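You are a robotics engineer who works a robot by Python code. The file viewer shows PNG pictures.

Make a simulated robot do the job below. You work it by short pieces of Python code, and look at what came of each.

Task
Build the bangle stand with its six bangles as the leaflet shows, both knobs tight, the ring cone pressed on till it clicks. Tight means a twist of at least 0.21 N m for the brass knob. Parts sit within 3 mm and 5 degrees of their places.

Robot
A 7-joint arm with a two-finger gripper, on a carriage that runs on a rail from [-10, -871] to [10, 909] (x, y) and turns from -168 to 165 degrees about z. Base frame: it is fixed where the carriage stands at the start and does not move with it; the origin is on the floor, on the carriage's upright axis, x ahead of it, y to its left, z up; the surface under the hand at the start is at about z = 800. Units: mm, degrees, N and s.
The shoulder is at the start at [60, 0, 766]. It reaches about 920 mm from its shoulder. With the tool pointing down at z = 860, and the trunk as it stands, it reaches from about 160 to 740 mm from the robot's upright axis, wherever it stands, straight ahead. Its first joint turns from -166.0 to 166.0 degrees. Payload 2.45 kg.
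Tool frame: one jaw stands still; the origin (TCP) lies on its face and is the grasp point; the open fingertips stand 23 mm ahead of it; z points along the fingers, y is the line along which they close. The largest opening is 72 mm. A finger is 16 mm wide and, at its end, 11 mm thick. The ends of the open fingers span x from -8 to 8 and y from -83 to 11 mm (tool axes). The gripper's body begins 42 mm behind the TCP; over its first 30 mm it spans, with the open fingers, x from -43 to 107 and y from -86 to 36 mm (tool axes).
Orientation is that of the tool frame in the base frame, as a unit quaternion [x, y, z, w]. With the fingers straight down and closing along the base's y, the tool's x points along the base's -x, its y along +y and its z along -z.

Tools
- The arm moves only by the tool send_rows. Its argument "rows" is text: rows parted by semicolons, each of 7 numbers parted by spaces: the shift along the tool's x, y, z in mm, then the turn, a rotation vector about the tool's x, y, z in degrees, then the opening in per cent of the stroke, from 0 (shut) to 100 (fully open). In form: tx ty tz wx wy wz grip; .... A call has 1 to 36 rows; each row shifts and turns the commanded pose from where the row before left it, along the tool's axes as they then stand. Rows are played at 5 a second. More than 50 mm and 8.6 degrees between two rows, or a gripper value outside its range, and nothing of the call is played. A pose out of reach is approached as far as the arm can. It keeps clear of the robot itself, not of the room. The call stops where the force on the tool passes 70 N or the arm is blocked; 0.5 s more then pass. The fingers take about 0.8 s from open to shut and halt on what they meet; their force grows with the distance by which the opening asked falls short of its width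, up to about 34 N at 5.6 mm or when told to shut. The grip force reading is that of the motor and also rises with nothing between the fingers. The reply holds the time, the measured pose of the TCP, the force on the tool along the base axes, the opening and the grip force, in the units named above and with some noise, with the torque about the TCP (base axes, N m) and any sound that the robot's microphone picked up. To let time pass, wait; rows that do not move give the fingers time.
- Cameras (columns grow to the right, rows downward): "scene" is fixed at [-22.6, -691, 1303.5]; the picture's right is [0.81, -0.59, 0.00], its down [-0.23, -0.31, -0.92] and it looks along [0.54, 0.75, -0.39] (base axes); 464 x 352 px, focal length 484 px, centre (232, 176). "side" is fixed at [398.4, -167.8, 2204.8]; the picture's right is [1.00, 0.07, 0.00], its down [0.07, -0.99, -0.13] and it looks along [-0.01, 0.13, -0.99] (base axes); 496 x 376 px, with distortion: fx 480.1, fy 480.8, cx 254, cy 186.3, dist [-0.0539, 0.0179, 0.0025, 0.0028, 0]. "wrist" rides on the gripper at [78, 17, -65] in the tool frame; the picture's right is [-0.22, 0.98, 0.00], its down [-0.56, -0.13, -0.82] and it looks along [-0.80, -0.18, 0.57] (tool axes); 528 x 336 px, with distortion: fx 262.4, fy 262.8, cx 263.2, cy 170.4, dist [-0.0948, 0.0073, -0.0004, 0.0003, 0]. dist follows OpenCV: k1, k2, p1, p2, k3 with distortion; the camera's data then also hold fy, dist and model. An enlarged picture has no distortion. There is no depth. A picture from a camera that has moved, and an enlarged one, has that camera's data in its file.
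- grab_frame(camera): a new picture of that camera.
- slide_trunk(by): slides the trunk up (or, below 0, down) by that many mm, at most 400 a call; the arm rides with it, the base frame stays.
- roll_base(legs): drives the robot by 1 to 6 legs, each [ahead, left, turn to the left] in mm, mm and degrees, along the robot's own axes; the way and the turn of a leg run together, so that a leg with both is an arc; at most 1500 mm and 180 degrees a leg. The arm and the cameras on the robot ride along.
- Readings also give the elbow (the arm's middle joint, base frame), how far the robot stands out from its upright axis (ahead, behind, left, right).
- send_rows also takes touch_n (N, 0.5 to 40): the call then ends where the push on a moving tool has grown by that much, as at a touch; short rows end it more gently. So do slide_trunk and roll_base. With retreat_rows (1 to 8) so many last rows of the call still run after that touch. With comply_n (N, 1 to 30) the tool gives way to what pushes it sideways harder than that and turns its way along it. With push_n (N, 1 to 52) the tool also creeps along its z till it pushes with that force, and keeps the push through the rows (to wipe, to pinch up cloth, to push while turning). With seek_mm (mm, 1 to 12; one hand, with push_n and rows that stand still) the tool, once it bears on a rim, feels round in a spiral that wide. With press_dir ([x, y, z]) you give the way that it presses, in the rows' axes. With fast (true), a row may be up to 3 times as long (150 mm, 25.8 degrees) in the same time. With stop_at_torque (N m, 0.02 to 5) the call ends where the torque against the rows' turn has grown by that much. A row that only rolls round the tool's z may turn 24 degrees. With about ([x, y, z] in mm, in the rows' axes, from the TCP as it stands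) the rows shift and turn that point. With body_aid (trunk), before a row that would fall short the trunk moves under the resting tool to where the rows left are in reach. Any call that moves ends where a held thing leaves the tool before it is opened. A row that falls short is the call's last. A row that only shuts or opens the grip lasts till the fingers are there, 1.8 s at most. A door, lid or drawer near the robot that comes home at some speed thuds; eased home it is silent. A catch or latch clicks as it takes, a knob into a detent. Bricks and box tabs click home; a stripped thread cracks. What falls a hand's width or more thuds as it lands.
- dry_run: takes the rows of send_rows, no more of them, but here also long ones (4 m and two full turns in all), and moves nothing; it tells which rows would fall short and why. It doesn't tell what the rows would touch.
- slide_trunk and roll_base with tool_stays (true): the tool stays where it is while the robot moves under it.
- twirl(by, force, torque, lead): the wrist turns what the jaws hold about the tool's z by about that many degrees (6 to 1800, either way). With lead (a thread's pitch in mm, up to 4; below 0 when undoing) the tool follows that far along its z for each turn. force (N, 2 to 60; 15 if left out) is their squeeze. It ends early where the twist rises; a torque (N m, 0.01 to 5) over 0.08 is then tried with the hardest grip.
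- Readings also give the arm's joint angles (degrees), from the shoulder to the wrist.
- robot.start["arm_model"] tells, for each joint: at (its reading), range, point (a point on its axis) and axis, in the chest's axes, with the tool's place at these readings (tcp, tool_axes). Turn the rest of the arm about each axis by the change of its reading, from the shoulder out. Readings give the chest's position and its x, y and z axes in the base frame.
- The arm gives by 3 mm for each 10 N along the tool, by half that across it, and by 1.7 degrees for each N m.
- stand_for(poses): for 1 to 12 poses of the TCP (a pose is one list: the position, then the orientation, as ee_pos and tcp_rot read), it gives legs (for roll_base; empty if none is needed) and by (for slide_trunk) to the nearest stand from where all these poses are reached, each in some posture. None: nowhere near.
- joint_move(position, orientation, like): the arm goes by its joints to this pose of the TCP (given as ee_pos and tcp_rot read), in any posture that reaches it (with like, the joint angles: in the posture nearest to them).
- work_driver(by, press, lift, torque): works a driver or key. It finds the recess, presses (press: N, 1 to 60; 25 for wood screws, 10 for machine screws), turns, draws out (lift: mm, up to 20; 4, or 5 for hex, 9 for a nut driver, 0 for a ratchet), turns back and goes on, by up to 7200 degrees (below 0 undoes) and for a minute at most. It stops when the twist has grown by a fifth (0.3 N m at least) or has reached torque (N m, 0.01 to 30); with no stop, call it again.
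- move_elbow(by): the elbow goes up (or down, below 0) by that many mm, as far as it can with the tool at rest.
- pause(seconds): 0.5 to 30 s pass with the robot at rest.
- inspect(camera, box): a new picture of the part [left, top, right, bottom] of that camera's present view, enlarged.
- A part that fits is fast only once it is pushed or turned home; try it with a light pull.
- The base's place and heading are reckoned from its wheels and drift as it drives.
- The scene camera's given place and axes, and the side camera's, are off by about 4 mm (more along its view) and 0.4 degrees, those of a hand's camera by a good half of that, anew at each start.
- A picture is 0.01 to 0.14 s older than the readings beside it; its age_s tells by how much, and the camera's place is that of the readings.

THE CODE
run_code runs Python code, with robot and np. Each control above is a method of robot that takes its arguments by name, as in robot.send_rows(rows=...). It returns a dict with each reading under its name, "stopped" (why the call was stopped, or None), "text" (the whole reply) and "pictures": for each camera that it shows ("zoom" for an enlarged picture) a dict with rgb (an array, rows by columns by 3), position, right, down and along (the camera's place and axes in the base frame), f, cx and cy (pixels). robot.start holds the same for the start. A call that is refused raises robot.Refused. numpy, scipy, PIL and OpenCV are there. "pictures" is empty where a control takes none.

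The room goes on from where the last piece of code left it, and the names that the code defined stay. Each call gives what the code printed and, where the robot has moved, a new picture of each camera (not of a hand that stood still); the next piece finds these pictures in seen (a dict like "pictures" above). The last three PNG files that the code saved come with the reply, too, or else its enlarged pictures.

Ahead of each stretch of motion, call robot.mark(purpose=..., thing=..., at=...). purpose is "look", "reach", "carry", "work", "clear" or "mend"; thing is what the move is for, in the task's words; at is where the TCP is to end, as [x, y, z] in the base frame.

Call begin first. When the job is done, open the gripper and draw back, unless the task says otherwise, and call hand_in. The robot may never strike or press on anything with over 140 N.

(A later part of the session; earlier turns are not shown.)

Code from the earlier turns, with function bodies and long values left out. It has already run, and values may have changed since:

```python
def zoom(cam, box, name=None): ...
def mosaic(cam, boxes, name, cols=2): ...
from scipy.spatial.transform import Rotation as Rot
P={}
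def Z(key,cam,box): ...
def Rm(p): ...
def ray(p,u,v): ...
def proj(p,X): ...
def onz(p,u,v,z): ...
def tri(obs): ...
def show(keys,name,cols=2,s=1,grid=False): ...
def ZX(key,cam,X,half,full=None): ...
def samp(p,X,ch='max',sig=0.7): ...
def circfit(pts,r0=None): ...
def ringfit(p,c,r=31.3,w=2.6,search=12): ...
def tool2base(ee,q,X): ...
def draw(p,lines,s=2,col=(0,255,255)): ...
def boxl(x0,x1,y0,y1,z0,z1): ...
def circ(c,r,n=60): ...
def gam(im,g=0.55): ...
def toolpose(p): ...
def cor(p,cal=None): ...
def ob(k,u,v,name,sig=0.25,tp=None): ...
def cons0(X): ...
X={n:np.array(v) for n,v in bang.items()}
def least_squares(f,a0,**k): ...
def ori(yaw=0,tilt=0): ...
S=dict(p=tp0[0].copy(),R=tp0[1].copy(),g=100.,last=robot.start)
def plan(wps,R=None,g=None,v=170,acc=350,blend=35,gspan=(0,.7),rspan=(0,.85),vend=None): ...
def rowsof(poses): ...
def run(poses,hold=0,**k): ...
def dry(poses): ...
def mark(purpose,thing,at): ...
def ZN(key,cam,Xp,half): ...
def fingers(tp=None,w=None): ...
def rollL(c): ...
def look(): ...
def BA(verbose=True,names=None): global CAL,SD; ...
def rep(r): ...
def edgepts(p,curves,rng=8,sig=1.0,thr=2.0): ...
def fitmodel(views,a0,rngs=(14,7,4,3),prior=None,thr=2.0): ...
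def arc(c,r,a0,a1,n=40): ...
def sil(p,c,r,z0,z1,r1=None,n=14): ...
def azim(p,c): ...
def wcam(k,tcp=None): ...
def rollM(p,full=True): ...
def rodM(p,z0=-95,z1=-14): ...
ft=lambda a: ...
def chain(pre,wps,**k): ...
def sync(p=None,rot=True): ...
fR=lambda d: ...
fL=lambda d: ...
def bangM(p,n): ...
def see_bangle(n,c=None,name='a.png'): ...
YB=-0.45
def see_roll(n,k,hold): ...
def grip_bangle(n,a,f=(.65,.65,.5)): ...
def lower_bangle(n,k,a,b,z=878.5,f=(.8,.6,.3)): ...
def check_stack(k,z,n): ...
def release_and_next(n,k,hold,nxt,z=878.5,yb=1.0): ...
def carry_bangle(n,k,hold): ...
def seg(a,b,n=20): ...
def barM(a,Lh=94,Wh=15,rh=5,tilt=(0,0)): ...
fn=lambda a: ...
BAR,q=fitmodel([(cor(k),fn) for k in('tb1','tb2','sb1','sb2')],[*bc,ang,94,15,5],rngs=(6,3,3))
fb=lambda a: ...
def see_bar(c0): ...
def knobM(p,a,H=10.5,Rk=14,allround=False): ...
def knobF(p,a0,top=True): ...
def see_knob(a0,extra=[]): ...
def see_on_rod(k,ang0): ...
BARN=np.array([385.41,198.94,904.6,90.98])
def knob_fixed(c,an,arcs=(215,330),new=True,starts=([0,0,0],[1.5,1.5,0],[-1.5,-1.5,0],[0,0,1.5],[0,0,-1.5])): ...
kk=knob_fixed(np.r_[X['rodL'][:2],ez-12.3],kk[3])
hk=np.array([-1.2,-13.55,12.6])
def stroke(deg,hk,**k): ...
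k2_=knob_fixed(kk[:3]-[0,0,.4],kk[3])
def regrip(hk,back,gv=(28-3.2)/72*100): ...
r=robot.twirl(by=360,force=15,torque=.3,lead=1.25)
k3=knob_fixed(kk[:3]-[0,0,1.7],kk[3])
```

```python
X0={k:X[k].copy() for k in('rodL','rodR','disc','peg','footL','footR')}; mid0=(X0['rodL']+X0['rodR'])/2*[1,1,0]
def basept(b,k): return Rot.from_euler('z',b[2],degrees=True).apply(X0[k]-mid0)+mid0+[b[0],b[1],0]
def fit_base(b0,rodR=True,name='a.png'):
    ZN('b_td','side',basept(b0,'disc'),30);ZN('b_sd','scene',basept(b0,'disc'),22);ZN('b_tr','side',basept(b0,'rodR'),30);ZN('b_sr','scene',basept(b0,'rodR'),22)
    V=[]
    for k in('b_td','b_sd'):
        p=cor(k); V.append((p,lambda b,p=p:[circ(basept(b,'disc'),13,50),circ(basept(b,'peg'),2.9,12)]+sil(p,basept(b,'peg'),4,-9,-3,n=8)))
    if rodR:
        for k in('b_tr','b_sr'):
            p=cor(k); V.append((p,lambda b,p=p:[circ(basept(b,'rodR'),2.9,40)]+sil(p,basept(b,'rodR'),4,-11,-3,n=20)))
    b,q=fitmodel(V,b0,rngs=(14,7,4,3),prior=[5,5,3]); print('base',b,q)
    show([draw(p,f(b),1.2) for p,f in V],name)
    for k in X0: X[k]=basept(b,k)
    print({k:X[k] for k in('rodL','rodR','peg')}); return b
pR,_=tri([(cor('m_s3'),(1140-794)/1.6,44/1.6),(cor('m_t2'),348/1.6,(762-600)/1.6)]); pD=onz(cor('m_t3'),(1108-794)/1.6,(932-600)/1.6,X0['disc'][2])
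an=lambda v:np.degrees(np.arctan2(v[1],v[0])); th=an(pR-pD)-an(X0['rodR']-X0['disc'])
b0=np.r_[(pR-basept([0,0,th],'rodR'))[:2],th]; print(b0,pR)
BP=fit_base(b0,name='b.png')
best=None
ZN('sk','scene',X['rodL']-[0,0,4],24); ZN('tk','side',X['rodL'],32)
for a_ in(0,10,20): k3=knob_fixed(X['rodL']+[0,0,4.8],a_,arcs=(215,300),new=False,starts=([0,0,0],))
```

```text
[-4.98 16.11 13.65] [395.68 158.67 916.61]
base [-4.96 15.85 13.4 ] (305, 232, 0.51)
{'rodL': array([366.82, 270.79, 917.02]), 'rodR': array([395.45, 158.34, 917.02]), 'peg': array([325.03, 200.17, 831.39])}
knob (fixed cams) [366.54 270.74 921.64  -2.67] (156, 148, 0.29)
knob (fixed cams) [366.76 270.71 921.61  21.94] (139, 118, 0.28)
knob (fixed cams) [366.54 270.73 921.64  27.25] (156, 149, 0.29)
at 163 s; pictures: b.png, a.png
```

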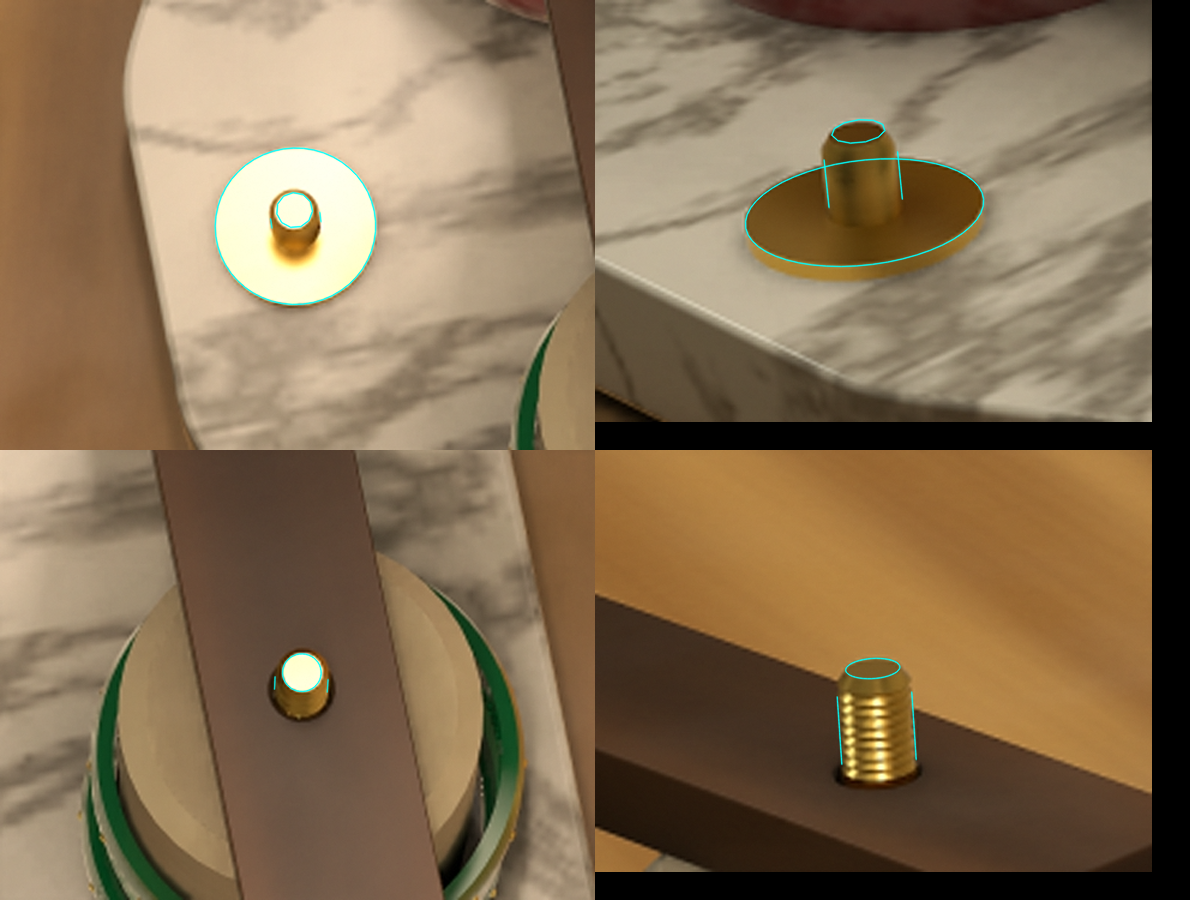

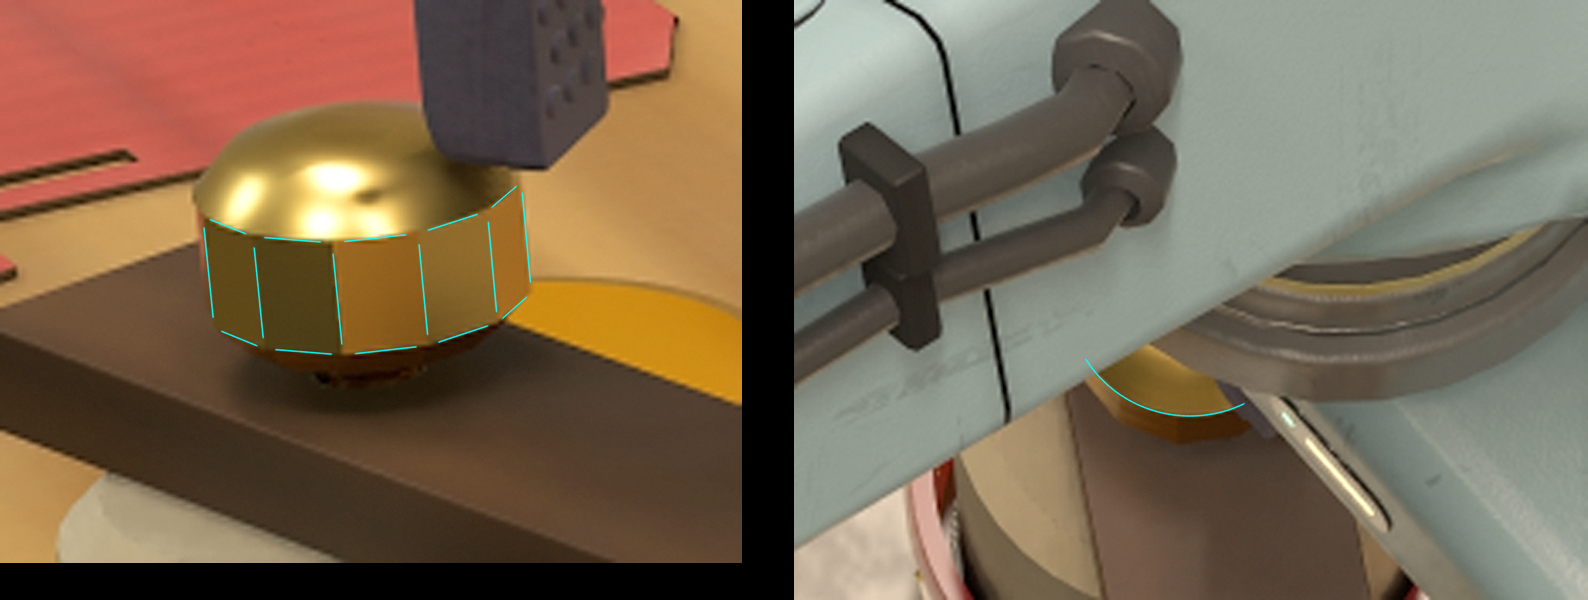

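```python
sync(); S['R']=Rot.from_rotvec([.15,.3,0],degrees=True).as_matrix()@ori(44.8); S['g']=100
K=np.array([366.65,270.75,921.64]); RK=ori(132.3); OP=36.5/72*100
h1=np.array([0,-18.2,12.6]); t=K-RK@h1; p0=S['p'].copy()
mark('mend','first brass knob',t)
ps=plan([p0+[1,-1,11],[t[0],t[1],960],t],R=RK,g=OP,gspan=(.1,1),rspan=(.08,.68),v=60,acc=120,blend=[7,10]); dry(ps)
r=run(ps,hold=1); look()
def knob_in_hand(K,an):
    """knob seen by the wrist camera, with the bar to fix the depth; returns true TCP"""
    ZN('wk','wrist',K-[0,0,5],40); p=wcam('wk',S['p']); a0=np.r_[K,an]; kf=knobF(p,a0)
    fn=lambda a:kf(np.r_[K+a[:3],a[3]])+barM(BARN+[*a[:3],0],*BAR[4:])[2:]
    d0=S['p']-(.6*np.array(S['last']['ee_pos'])+.4*S['tp'][0])+S['R']@[0,YB,0]; best=None
    for st in(d0,d0*0,d0+[1.2,0,0],d0+[0,1.2,0],d0-[1.2,0,0],d0-[0,1.2,0]):
        a,q=fitmodel([(p,fn)],np.r_[st,an],rngs=(8,4,3),thr=.8,prior=[2,2,1,4])
        if best is None or q[1]>best[1][1]: best=(a,q)
    a,q=best; h=S['R'].T@(K+a[:3]-S['p'])-[0,YB,0]; print('knob in hand',h,'angle',round(a[3],1),q,' by readings',S['R'].T@(K-(.6*np.array(S['last']['ee_pos'])+.4*S['tp'][0])))
    P['ok']=dict(rgb=gam(draw(p,fn(a),1.5),.7)); return h
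def fit_bar():
    global BARN
    m=(X['rodL']+X['rodR'])/2; m[2]=904.6
    ZN('tb2','side',X['rodR']+[0,10,-12],55);ZN('sb1','scene',m,60)
    BARN,q=fitmodel([(cor(k),lambda a:barM(a,*BAR[4:])[2:]) for k in('tb2','sb1')],[*m,an_(X['rodL']-X['rodR'])],rngs=(8,4,3),prior=[2,2,.3,1]); print('bar',BARN,q,BARN[:3]-m)
an_=lambda v:np.degrees(np.arctan2(v[1],v[0]))
fit_bar(); h=knob_in_hand(K,27.3); ZN('sk','scene',K-[0,0,5],26); show(['ok',draw(cor('sk'),fingers((K-RK@h,RK)),1.5)],'a.png')
n=33; print(robot.dry_run(rows=rowsof([(K-ori(132.3-a)@np.array([0,-13.6,12.6]),ori(132.3-a),0) for a in np.linspace(0,270,n)]))['text'])
```

```text
33 every row is in reach
t 170.1 ee [351.3, 259.7, 934.6] (cmd [353.19 258.5  934.24]) F [-0.5, -0.3, 0.4] T [0.0, 0.02, 0.01] w 36.7 gf 0.1
   q [-20.9, 4.5, 22.4, 101.6, -27.9, 88.2, -114.2] chest z 764.9
   cam-tcp [352.93 259.32 934.97]  minus cmd [-0.26  0.82  0.73] minus ee [ 1.63 -0.38  0.37] rot err [-0.08 -0.35 -0.17]
bar [380.45 214.88 904.61 104.72] (173, 134, 0.23) [-0.69  0.31  0.01]
knob in hand [  1.77 -18.11  12.59] angle 27.2 (172, 132, 0.29)  by readings [  1.61 -18.41  13.11]
every row is in reach
at 170 s; pictures: scene, wrist, side, a.png
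```

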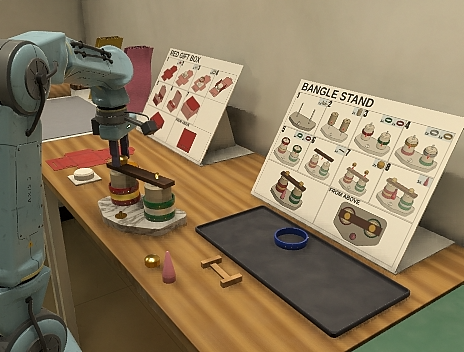

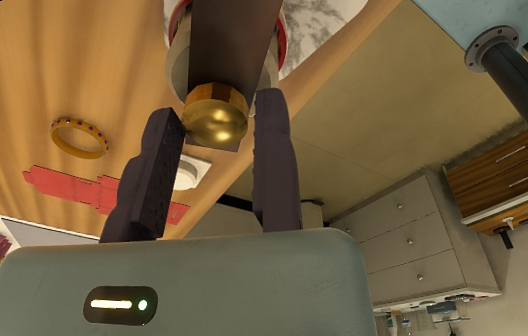

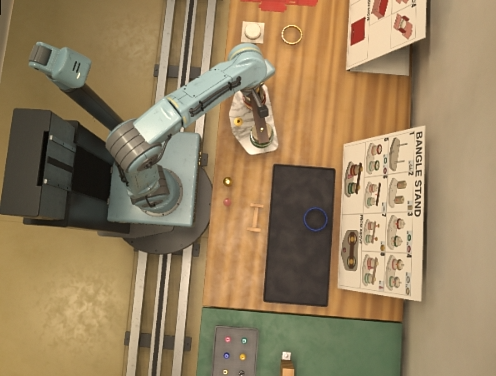

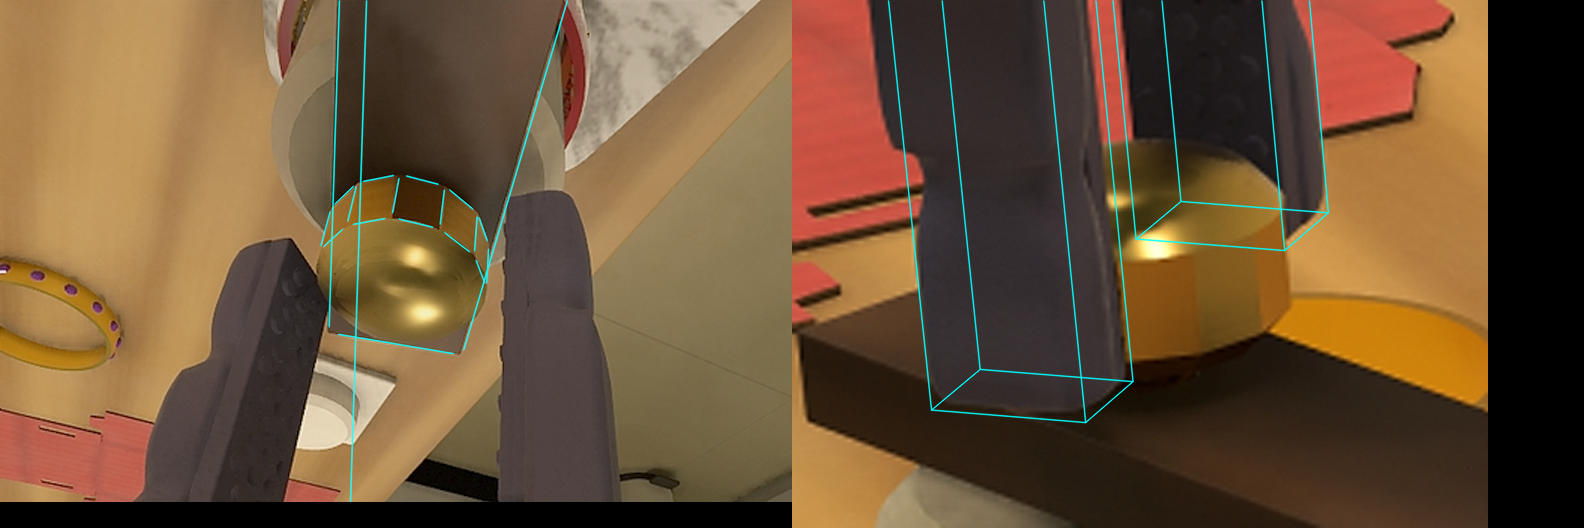

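```python
GV=(28-3.6)/72*100
def close_on_knob(K,h,gv=GV):
    R=S['R']; hc=R.T@(K-S['p']); S['p']=K-R@(hc+.8*(h-hc))
    h2=np.array([0,-13.75,12.6]); t=K-R@h2; p0=S['p']
    r=run([(p0*.45+t*.55,R,S['g']),(t,R,gv),(t,R,gv)]); look(); return r
def turn_knob(K,an,deg,thing,tq=.2,purpose='work'):
    h=knob_in_hand(K,an); hr=S['R'].T@(K-(.6*np.array(S['last']['ee_pos'])+.4*S['tp'][0]))
    hk=np.array([h[0],-S['last']['gripper_width']/2,h[2]]); S['p']=K-S['R']@hk
    mark(purpose,thing,K-S['R']@Rot.from_euler('z',deg,degrees=True).as_matrix()@hk)
    r=stroke(deg,hk,push_n=2.5,stop_at_torque=tq); look()
    print('yaw',an_(-S['tp'][1][:,0]))
    kn=knob_scene(K-[0,0,1.3*deg/360],(an-deg)%30); return hk,kn
def knob_scene(c,an):
    ZN('sk','scene',np.array(c)-[0,0,8],22); p=cor('sk'); best=None
    for da in(0,10,-10):
        a0=np.r_[c,an+da]; kf=knobF(p,a0)
        v=(c-p['position'])*[1,1,0]; v/=np.linalg.norm(v); side=np.array([v[1],-v[0],0])
        fn=lambda a,kf=kf:kf(np.r_[c+side*a[0]+[0,0,a[1]],a[2]])
        a,q=fitmodel([(p,fn)],[0,0,an+da],rngs=(8,4,3),prior=[2,2,6],thr=1)
        if best is None or q[1]>best[1][1]: best=(a,q,fn)
    a,q,fn=best; k=np.r_[c+side*a[0]+[0,0,a[1]],a[2]%30]; print('knob (scene)',k,q)
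    P['oks']=dict(rgb=gam(draw(p,fn(a),1.5),.8)); return k
mark('work','first brass knob',K-RK@[0,-13.7,12.6])
close_on_knob(K,h)
hk,kn=turn_knob(K,27.3,270,'first brass knob')
BP=fit_base(BP,name='b.png'); show(['ok','oks'],'a.png')
```

```text
t 171.0 ee [356.1, 262.5, 934.0] (cmd [356.48 261.5  934.24]) F [-2.6, 1.2, 0.3] T [0.04, -0.01, 0.0] w 27.3 gf 16.1
   q [-21.0, 5.2, 22.5, 101.0, -28.1, 88.3, -114.1] chest z 764.8
   cam-tcp [355.43 261.53 933.64]  minus cmd [-1.05  0.03 -0.6 ] minus ee [-0.67 -0.97 -0.36] rot err [-0.09 -0.23 -0.04]
knob in hand [  0.82 -13.77  11.94] angle 24.6 (161, 111, 0.61)  by readings [  0.89 -13.82  12.21]
t 178.0 ee [375.5, 259.4, 932.5] (cmd [375.23 260.1  933.58]) F [-3.6, 0.6, 0.7] T [-0.06, -0.05, 0.04] w 26.8 gf 15.9
   q [-38.5, 6.7, 1.0, 98.9, -25.9, 88.5, 151.3] chest z 764.8
   cam-tcp [374.54 260.8  932.54]  minus cmd [-0.69  0.7  -1.04] minus ee [-0.96  1.4   0.04] rot err [ 0.21 -0.01 -0.1 ]
yaw -137.80338065178364
knob (scene) [365.76 271.11 920.63  27.61] (102, 90, 0.42)
base [-5.31 15.93 13.71] (307, 241, 0.53)
{'rodL': array([366.17, 270.79, 917.02]), 'rodR': array([395.4 , 158.5 , 917.02]), 'peg': array([324.75, 199.95, 831.39])}
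at 178 s; pictures: scene, wrist, side, b.png, a.png
```

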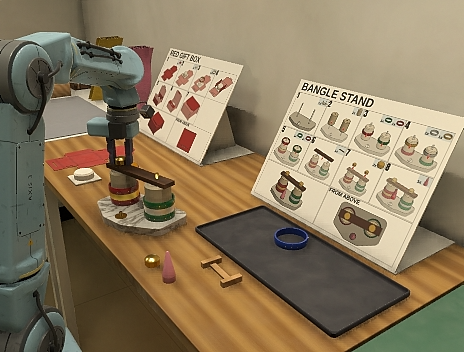

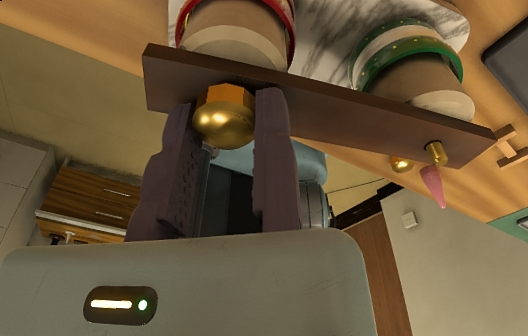

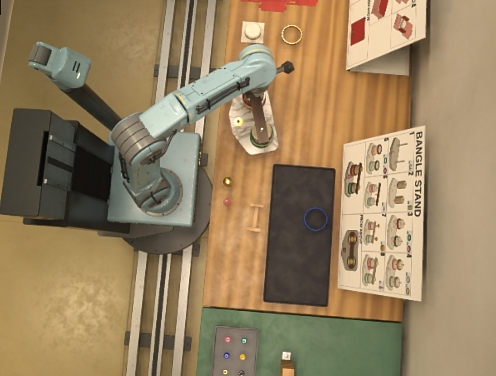

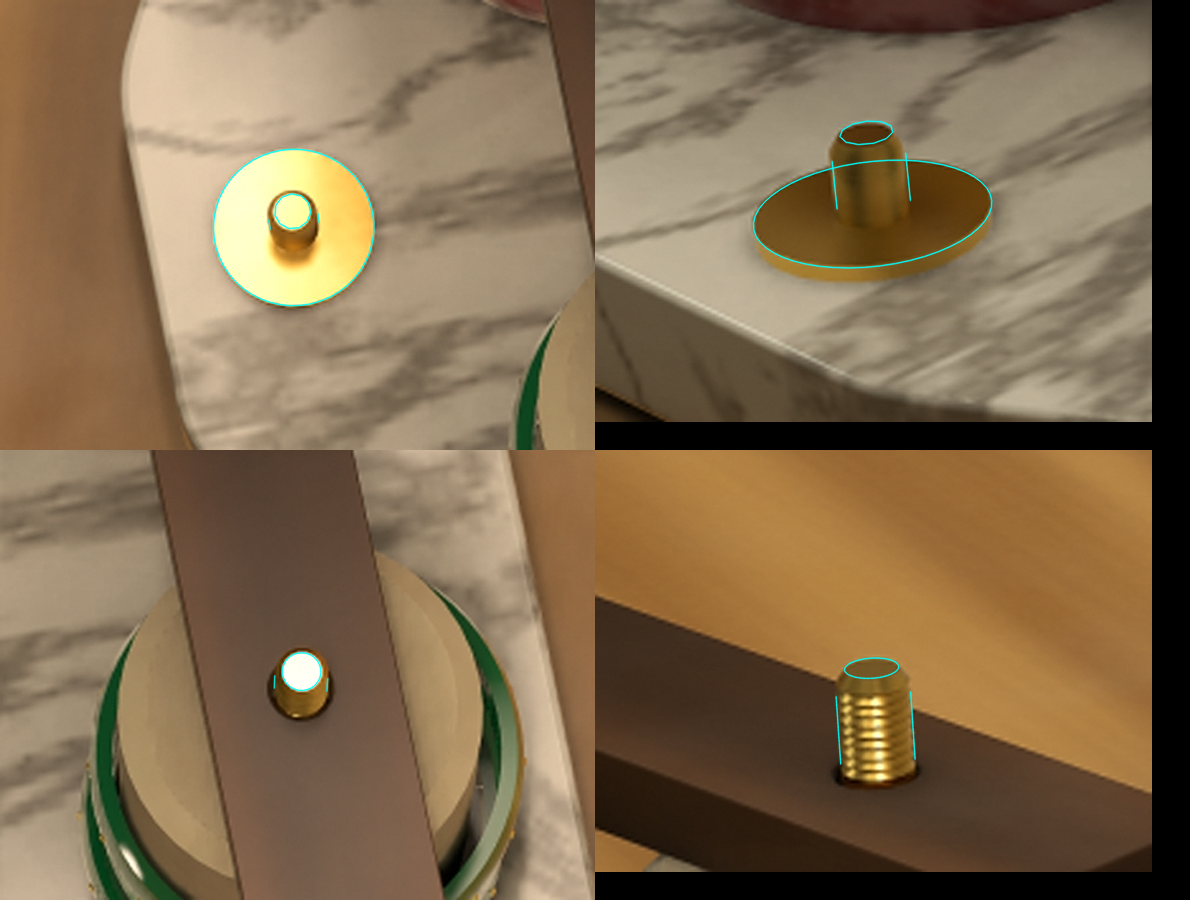

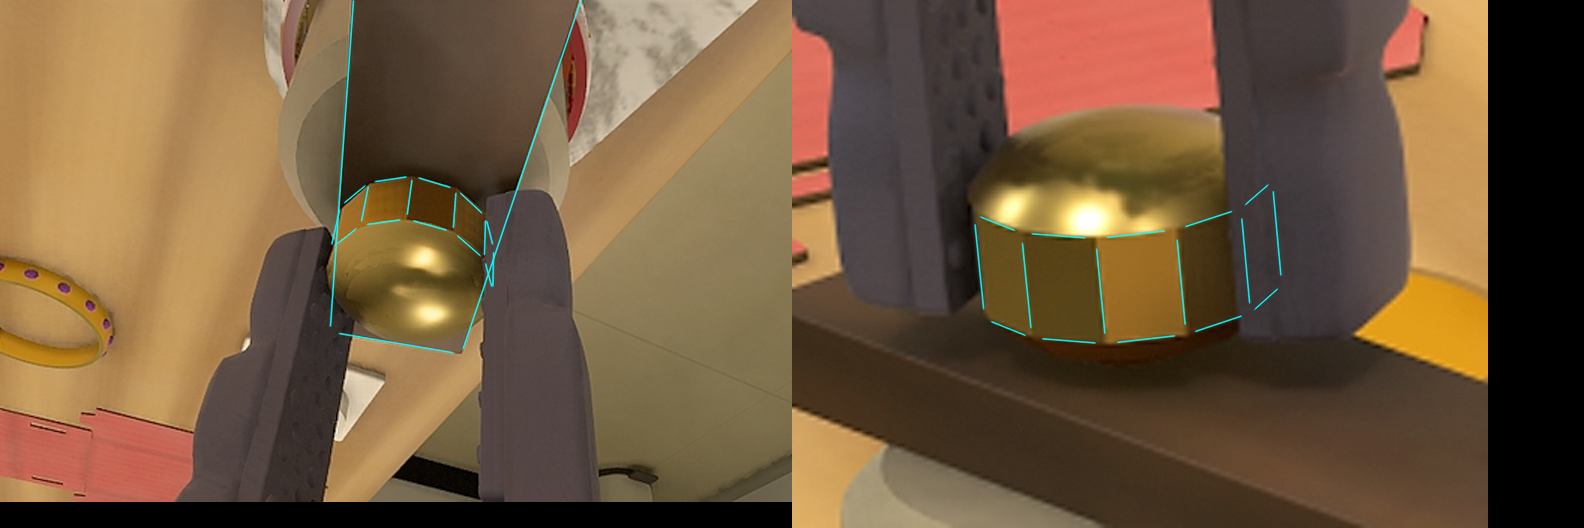

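```python
def swing_back(K,hk,back,gv=GV):
    R=S['R']; F=np.array(S['last']['contact_force'])
    S['p']=K-R@hk-F*[.12,.12,.25]
    h1=np.array([0,-18.0,12.5]); h2=np.array([0,-13.8,12.5]); p0=S['p'].copy(); ps=[]
    ps+=[(p0*.7+.3*(K-R@h1),R,OP),(K-R@h1,R,OP)]
    n=int(np.ceil(back/21))+2; w=np.ones(n); w[0]=w[-1]=.3; w[1]=w[-2]=.7
    for a in np.cumsum(w/w.sum()*back):
        Q=R@Rot.from_euler('z',-a,degrees=True).as_matrix(); ps.append((K-Q@h1,Q,OP))
    ps+=[(K-Q@(h1*.4+h2*.6),Q,OP),(K-Q@h2,Q,gv),(K-Q@h2,Q,gv)]
    r=run(ps,fast=True); look(); return r
def upd_bar():
    global BARN
    m=(X['rodL']+X['rodR'])/2; BARN=np.r_[m[0]-.69,m[1]+.31,904.6,an_(X['rodL']-X['rodR'])+.3]
upd_bar()
K=np.array([366.0,270.85,920.65])
mark('work','first brass knob',K-RK@[0,-13.7,12.6])
r=swing_back(K,hk,270)
assert r['stopped'] is None and 26<r['gripper_width']<28.5
hk,kn=turn_knob(K,27.5,270,'first brass knob')
BP=fit_base(BP,name='b.png'); show(['ok','oks'],'a.png')
```

```text
t 182.3 ee [357.3, 259.7, 932.9] (cmd [355.79 261.56 933.15]) F [2.5, -1.2, 0.8] T [-0.01, -0.03, -0.05] w 27.2 gf 16.8
   q [-19.6, 5.2, 23.7, 101.3, -28.1, 87.8, -114.2] chest z 764.8
   cam-tcp [357.25 259.69 932.81]  minus cmd [ 1.46 -1.87 -0.34] minus ee [-0.05 -0.01 -0.09] rot err [-0.02 -0.24  0.13]
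knob in hand [ -1.72 -13.73  11.66] angle 24.3 (154, 107, 0.55)  by readings [ -2.38 -13.96  12.21]
t 190.1 ee [376.0, 260.8, 931.9] (cmd [376.43 261.95 932.31]) F [2.2, -1.7, 2.8] T [0.04, 0.02, 0.02] w 26.9 gf 16.7
   q [-37.7, 6.9, 2.3, 98.9, -26.3, 87.9, 152.3] chest z 764.9
   cam-tcp [374.29 262.2  931.09]  minus cmd [-2.14  0.25 -1.22] minus ee [-1.71  1.4  -0.81] rot err [ 0.04 -0.32 -0.1 ]
yaw -137.8029091213861
knob (scene) [365.48 271.06 919.77  27.04] (111, 103, 0.32)
base [-5.41 15.98 13.79] (306, 231, 0.55)
{'rodL': array([365.98, 270.82, 917.02]), 'rodR': array([395.38, 158.57, 917.02]), 'peg': array([324.67, 199.92, 831.39])}
at 190 s; pictures: scene, wrist, side, b.png, a.png
```

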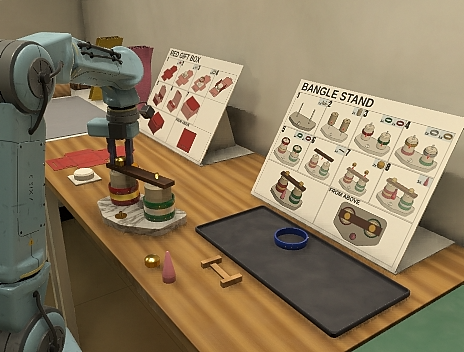

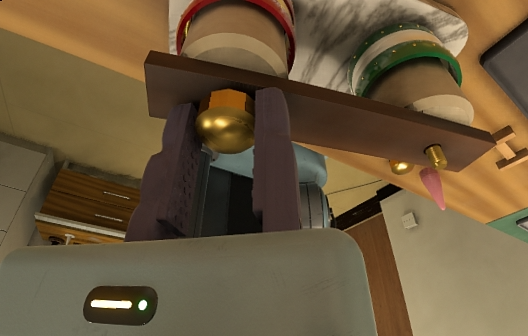

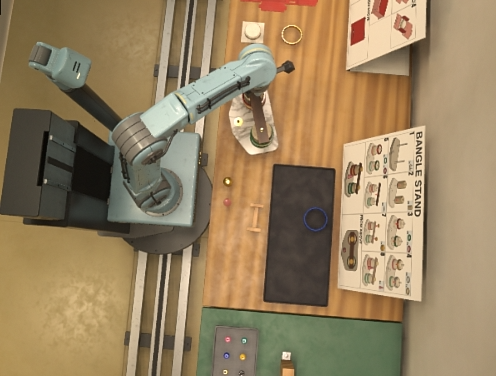

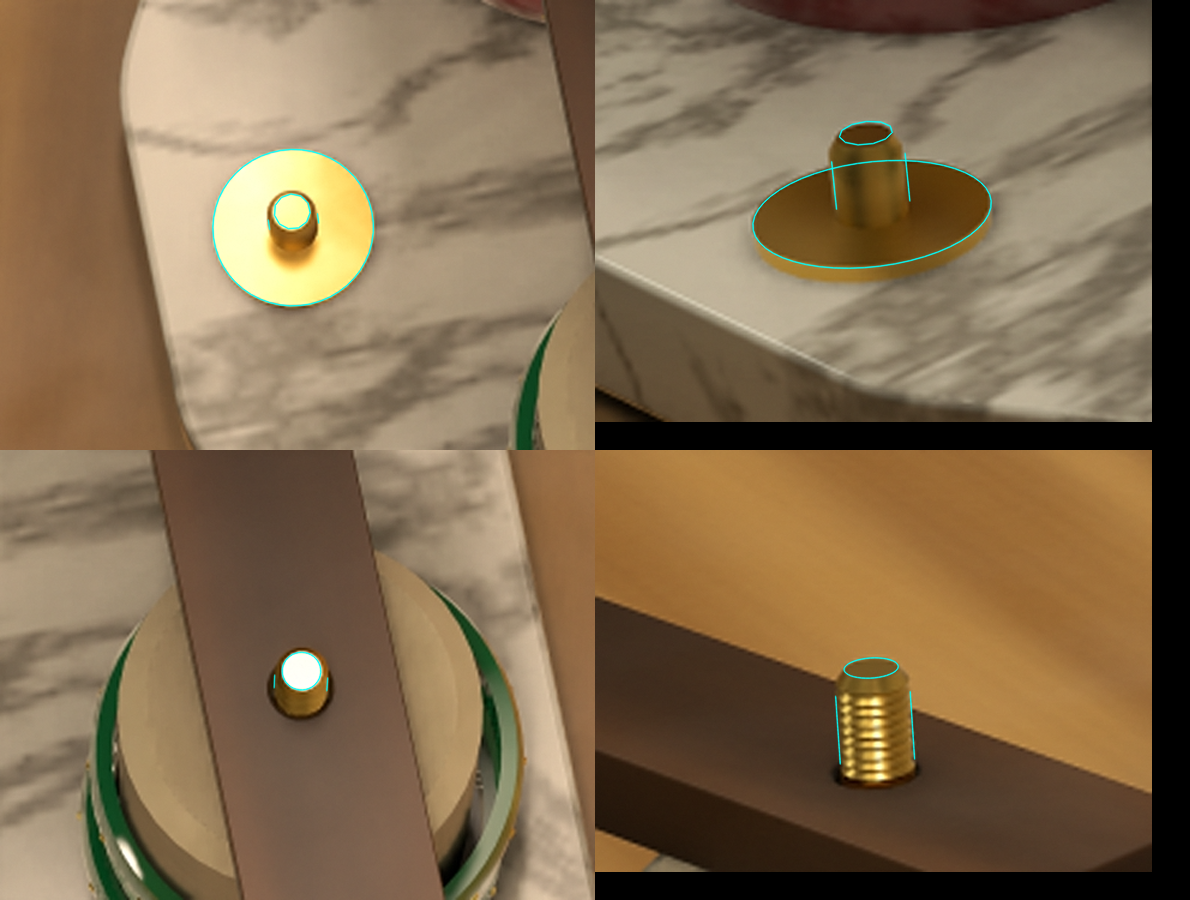

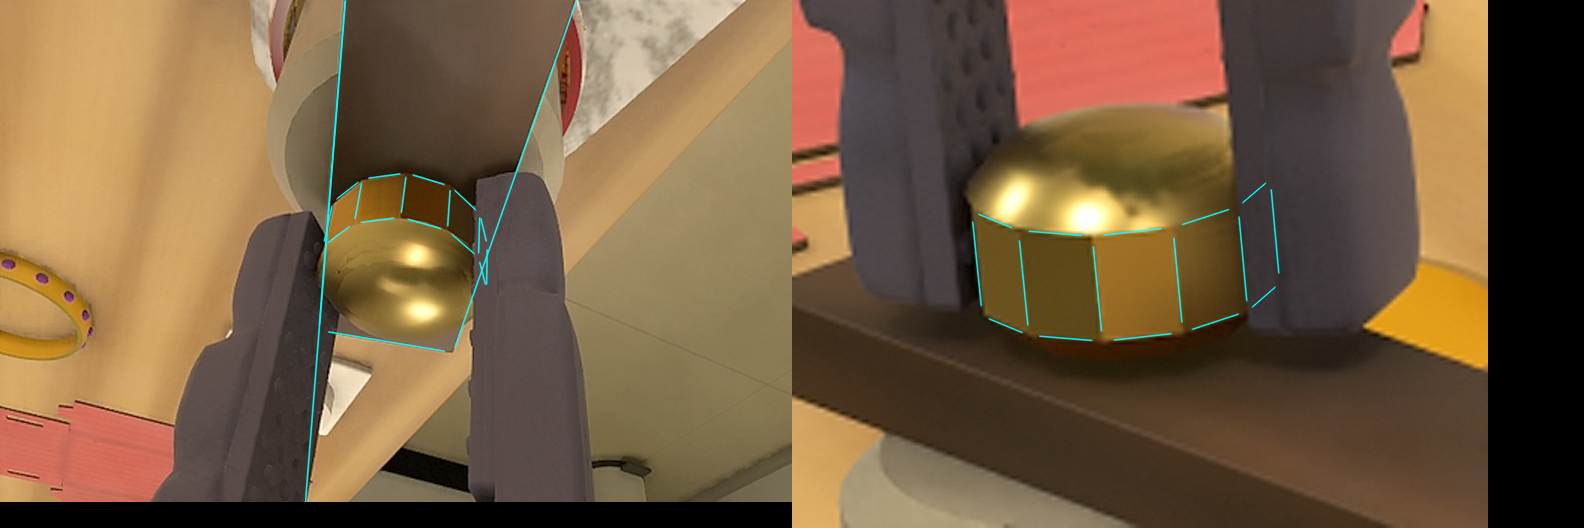

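```python
upd_bar()
K=np.array([365.75,270.9,919.75])
mark('work','first brass knob',K-RK@[0,-13.7,12.6])
r=swing_back(K,hk-[0,0,.5],270)
assert r['stopped'] is None and 26<r['gripper_width']<28.5
hk,kn=turn_knob(K,27.2,270,'first brass knob',tq=.15)
BP=fit_base(BP,name='b.png'); show(['ok','oks'],'a.png')
```

```text
t 194.1 ee [354.5, 262.2, 932.6] (cmd [355.54 261.61 932.25]) F [-0.1, -2.2, 0.0] T [0.06, 0.0, -0.02] w 27.3 gf 11.0
   q [-18.7, 5.2, 25.0, 101.3, -28.1, 87.8, -113.8] chest z 764.9
   cam-tcp [355.18 262.23 932.89]  minus cmd [-0.36  0.61  0.64] minus ee [0.68 0.03 0.29] rot err [ 0.05 -0.09  0.05]
knob in hand [  0.07 -13.84  12.53] angle 22.7 (166, 113, 0.75)  by readings [  0.96 -13.97  12.97]
t 203.1 ee [373.3, 259.8, 931.7] (cmd [374.89 260.76 932.28]) F [-1.1, -2.8, 2.4] T [-0.03, 0.02, 0.06] w 26.9 gf 16.6
   q [-37.0, 6.8, 3.0, 99.1, -26.4, 88.2, 152.3] chest z 764.9
   cam-tcp [374.48 261.55 930.92]  minus cmd [-0.4   0.79 -1.36] minus ee [ 1.18  1.75 -0.78] rot err [ 0.05 -0.11 -0.22]
yaw -137.91542010190673
knob (scene) [365.05 271.18 918.72  25.34] (108, 96, 0.31)
base [-5.78 16.09 14.07] (306, 239, 0.61)
{'rodL': array([365.34, 270.86, 917.02]), 'rodR': array([395.29, 158.76, 917.02]), 'peg': array([324.38, 199.75, 831.39])}
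at 203 s; pictures: scene, wrist, side, b.png, a.png
```

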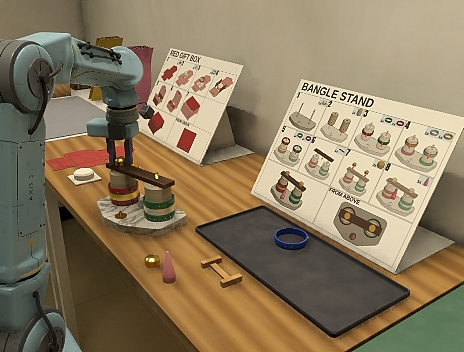

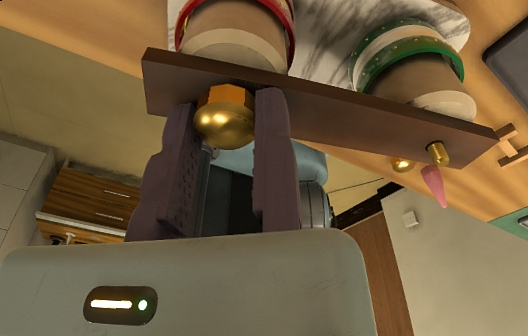

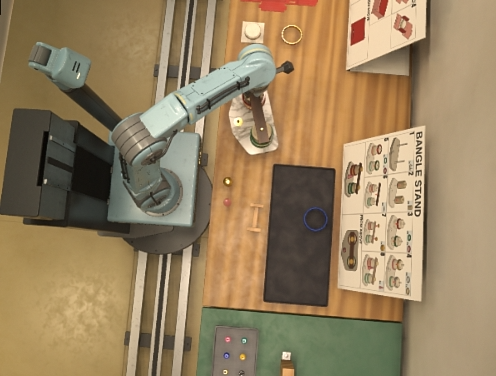

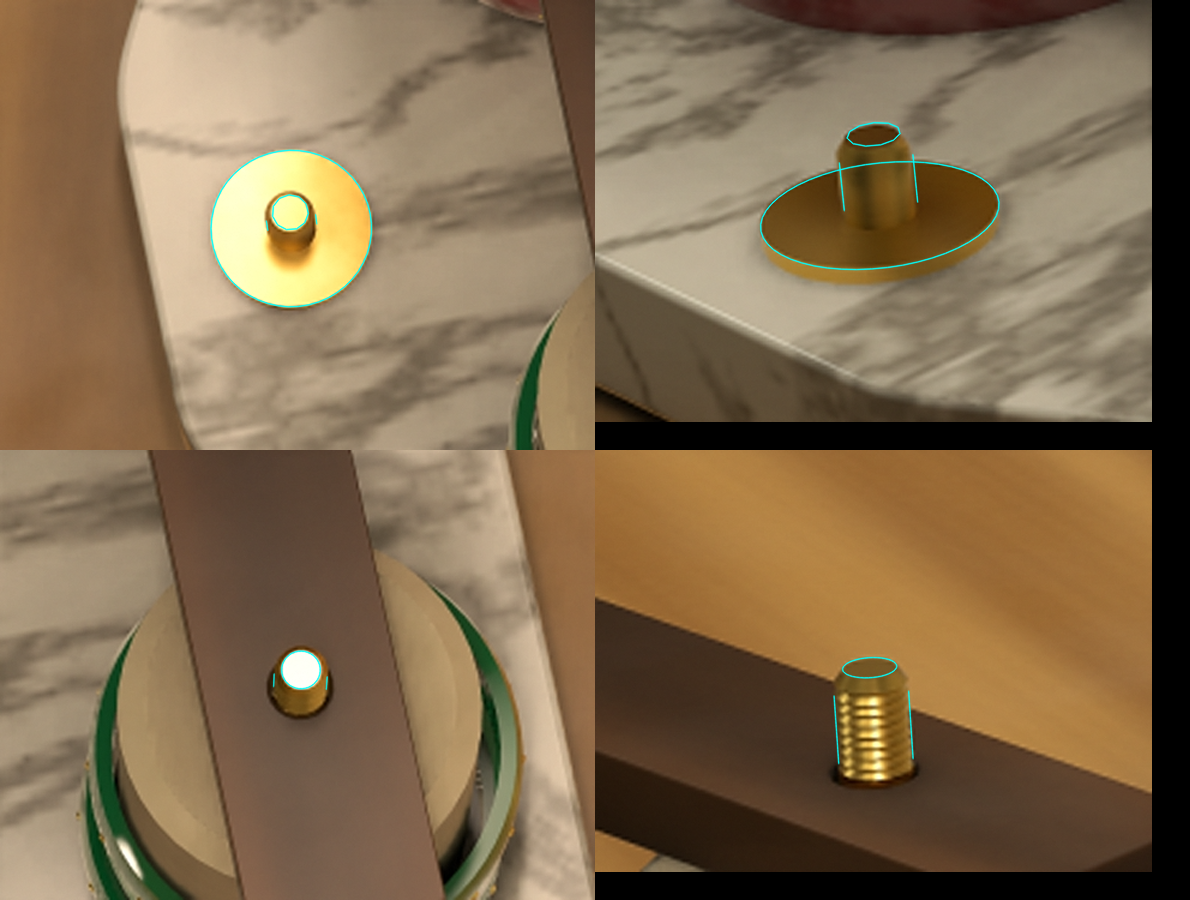

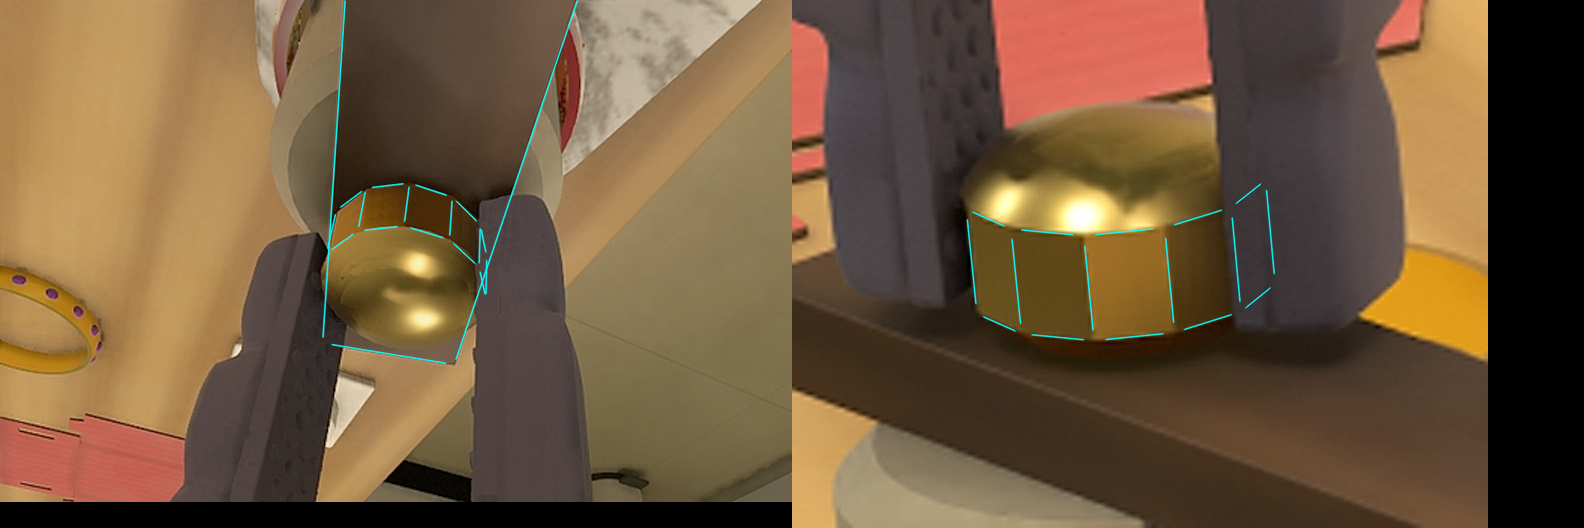

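```python
def stroke_rows(w,hk,K,hold=0,**k):
    rows='; '.join('0 0 0 0 0 %.3f %g'%(a,S['g']) for a in list(w)+[0]*hold)
    r=robot.send_rows(rows=rows,about=[float(hk[0]),float(hk[1]),0],**k)
    S['R']=S['R']@Rot.from_euler('z',sum(w),degrees=True).as_matrix(); S['p']=K-S['R']@hk
    rep(r); look(); yaw=an_(-S['tp'][1][:,0])
    if r['stopped']: S['R']=ori(yaw); S['p']=K-S['R']@hk
    T=np.array(r['torque'])-np.cross(S['R']@hk/1000,r['contact_force'])
    print('yaw %.1f  twist about the knob %.3f'%(yaw,T[2])); return r
upd_bar()
K=np.array([365.2,270.95,918.75])
mark('work','first brass knob',K-RK@[0,-13.7,12.6])
r=swing_back(K,hk-[0,0,.3],270)
assert r['stopped'] is None and 26<r['gripper_width']<28.5
h=knob_in_hand(K,25.3); hk=np.array([h[0]+.2,-13.6,h[2]])
mark('work','first brass knob',K-ori(132.3-235)@hk-[0,0,.8])
r=stroke_rows([4]+[8.5]*17+[7,6]+[5]*16,hk,K,push_n=2.5,stop_at_torque=.13)
kn=knob_scene(K-[0,0,.8],(an_(-S['R'][:,0])-132.3+25.3)%30)
BP=fit_base(BP,name='b.png'); show(['ok','oks'],'a.png')
```

```text
t 207.4 ee [356.7, 262.0, 931.3] (cmd [354.99 261.66 931.25]) F [-0.3, -4.6, 0.6] T [0.01, -0.05, -0.03] w 27.0 gf 16.7
   q [-18.2, 5.4, 25.4, 101.5, -28.0, 87.7, -113.5] chest z 764.9
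   cam-tcp [356.28 261.71 931.17]  minus cmd [ 1.28  0.05 -0.08] minus ee [-0.42 -0.29 -0.13] rot err [-0.01  0.13 -0.33]
knob in hand [ -1.02 -13.59  11.98] angle 23.2 (165, 125, 0.53)  by readings [ -0.87 -12.51  12.5 ]
t 218.3 ee [377.8, 266.9, 930.1] (cmd [378.31 267.25 930.73]) F [2.5, -4.3, 2.8] T [0.0, 0.05, 0.09] w 26.9 gf 16.9
   q [-35.1, 7.8, 5.6, 98.0, -26.7, 88.2, 124.6] chest z 764.9
   cam-tcp [377.91 266.86 929.2 ]  minus cmd [-0.41 -0.4  -1.53] minus ee [ 0.11 -0.04 -0.9 ] rot err [-0.04 -0.05 -0.27]
yaw -109.5  twist about the knob 0.043
knob (scene) [365.14 270.97 917.9   22.2 ] (129, 125, 0.35)
base [-5.87 16.15 14.15] (306, 239, 0.59)
{'rodL': array([365.17, 270.89, 917.02]), 'rodR': array([395.28, 158.83, 917.02]), 'peg': array([324.31, 199.73, 831.39])}
at 218 s; pictures: scene, wrist, side, b.png, a.png
```

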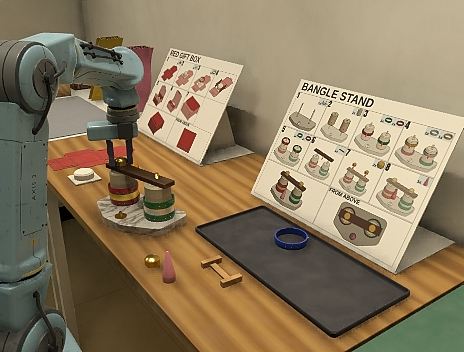

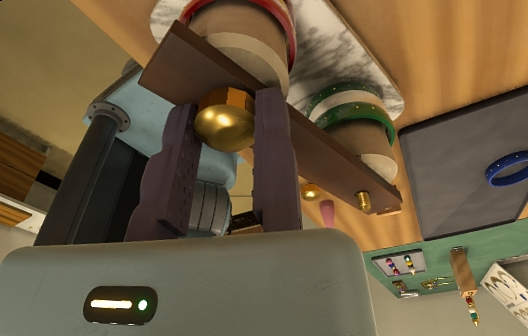

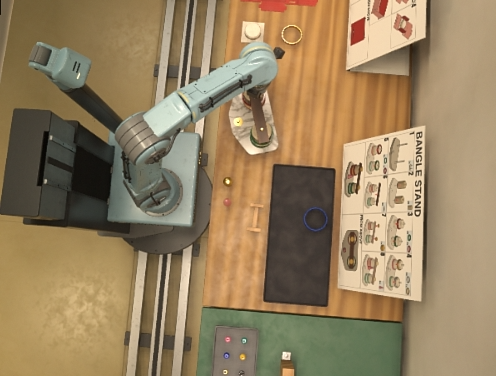

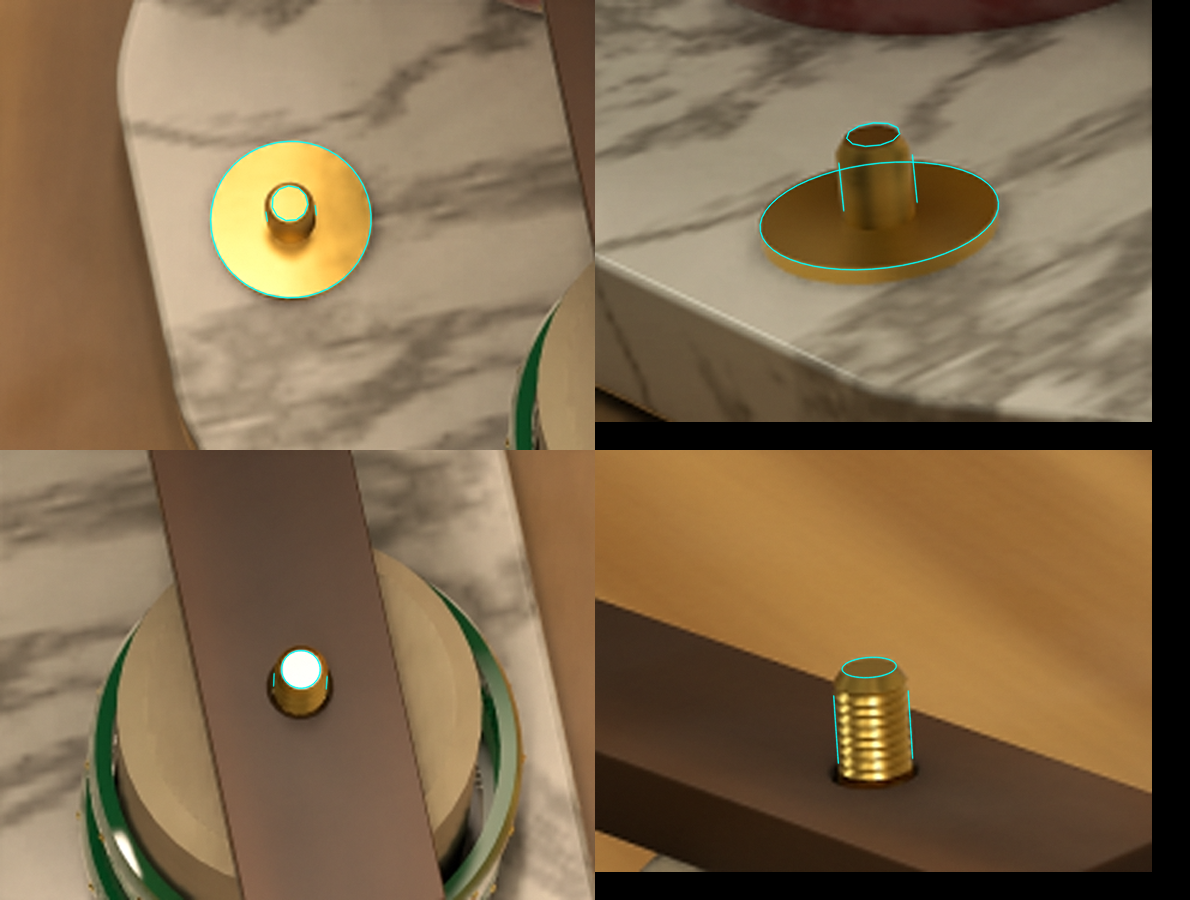

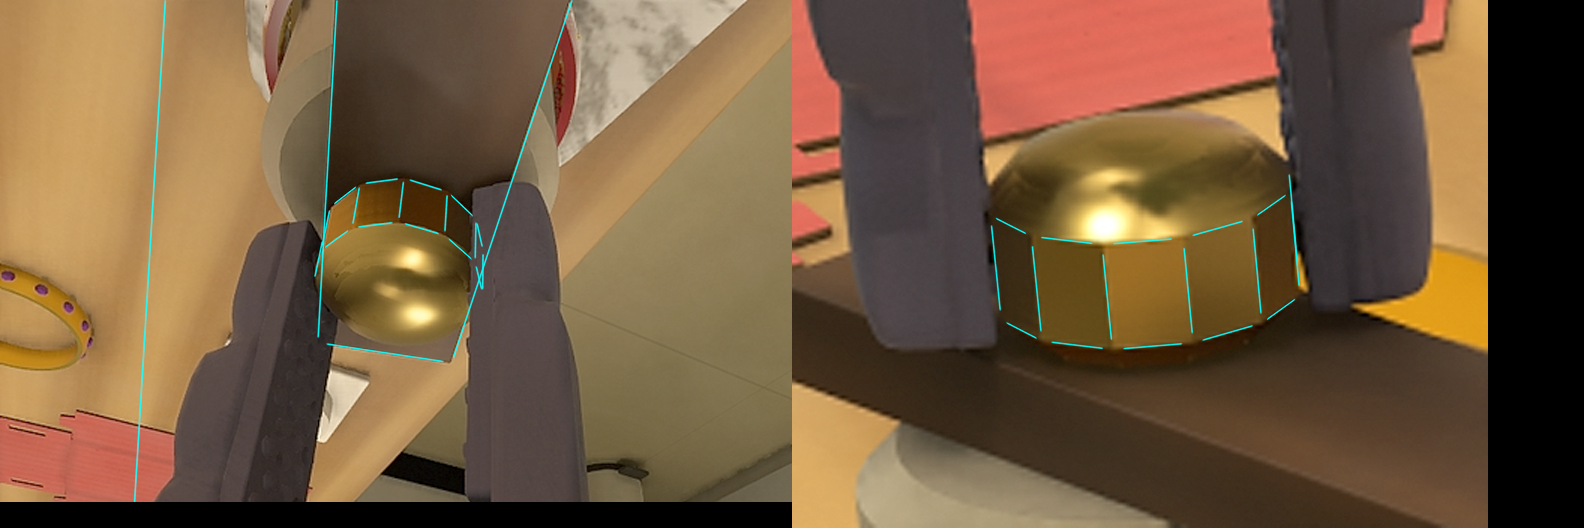

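```python
K=np.array([365.15,270.95,917.9])
mark('work','first brass knob',K-ori(-149)@hk)
r=stroke_rows([2]+[3.6]*10+[2],hk,K,hold=2,stop_at_torque=.14); print(r['text'])
kn=knob_scene(K-[0,0,.1],(an_(-S['R'][:,0])+109.5+22.2)%30)
BP=fit_base(BP,name='b.png'); show(['oks'],'a.png')
```

```text
t 220.8 ee [375.6, 262.1, 930.3] (cmd [372.82 259.69 929.88]) F [-1.3, -2.0, -0.4] T [-0.05, 0.01, -0.13] w 26.9 gf 17.0
   q [-36.6, 7.1, 3.6, 98.9, -26.5, 88.1, 147.7] chest z 764.8
   STOP: stopped in row 8: the torque grew by the amount asked; the commanded pose is now the measured one  {'stopped in row 8': 'the torque grew by the amount asked; the commanded pose is now the measured one'}
   cam-tcp [375.5  262.86 929.  ]  minus cmd [ 2.68  3.17 -0.87] minus ee [-0.1   0.76 -1.3 ] rot err [-0.25 -0.19 16.07]
yaw -133.1  twist about the knob -0.162
t: 220.8
ee_pos: [375.6, 262.1, 930.3]
tcp_rot: [0.918, 0.397, 0.0, 0.001]
contact_force: [-1.3, -2.0, -0.4]
torque: [-0.05, 0.01, -0.13]
gripper_width: 26.9
gripper_force: 17.0
joint angles: [-36.6, 7.1, 3.6, 98.9, -26.5, 88.1, 147.7]
elbow: [126.8, 54.6, 1163.7]
joints allow a turn about the tool's z of: [20.0, -320.0]
trunk travel left (down, up): [-249.0, 341.0]
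robot x, y, heading: [2.7, 2.2, 0.0]
stands out: [470.0, 228.0, 1120.0, 1083.0]
chest position: [-0.2, -0.0, 764.8]
chest axes: [[1.0, 0.0001, 0.0], [-0.0001, 1.0, 0.0001], [0.0, -0.0001, 1.0]]
stopped in row 8: the torque grew by the amount asked; the commanded pose is now the measured one
knob (scene) [365.01 271.01 917.84   0.57] (110, 100, 0.28)
base [-5.85 16.13 14.12] (307, 243, 0.59)
{'rodL': array([365.21, 270.88, 917.02]), 'rodR': array([395.26, 158.81, 917.02]), 'peg': array([324.32, 199.74, 831.39])}
at 221 s; pictures: scene, wrist, side, b.png, a.png
```

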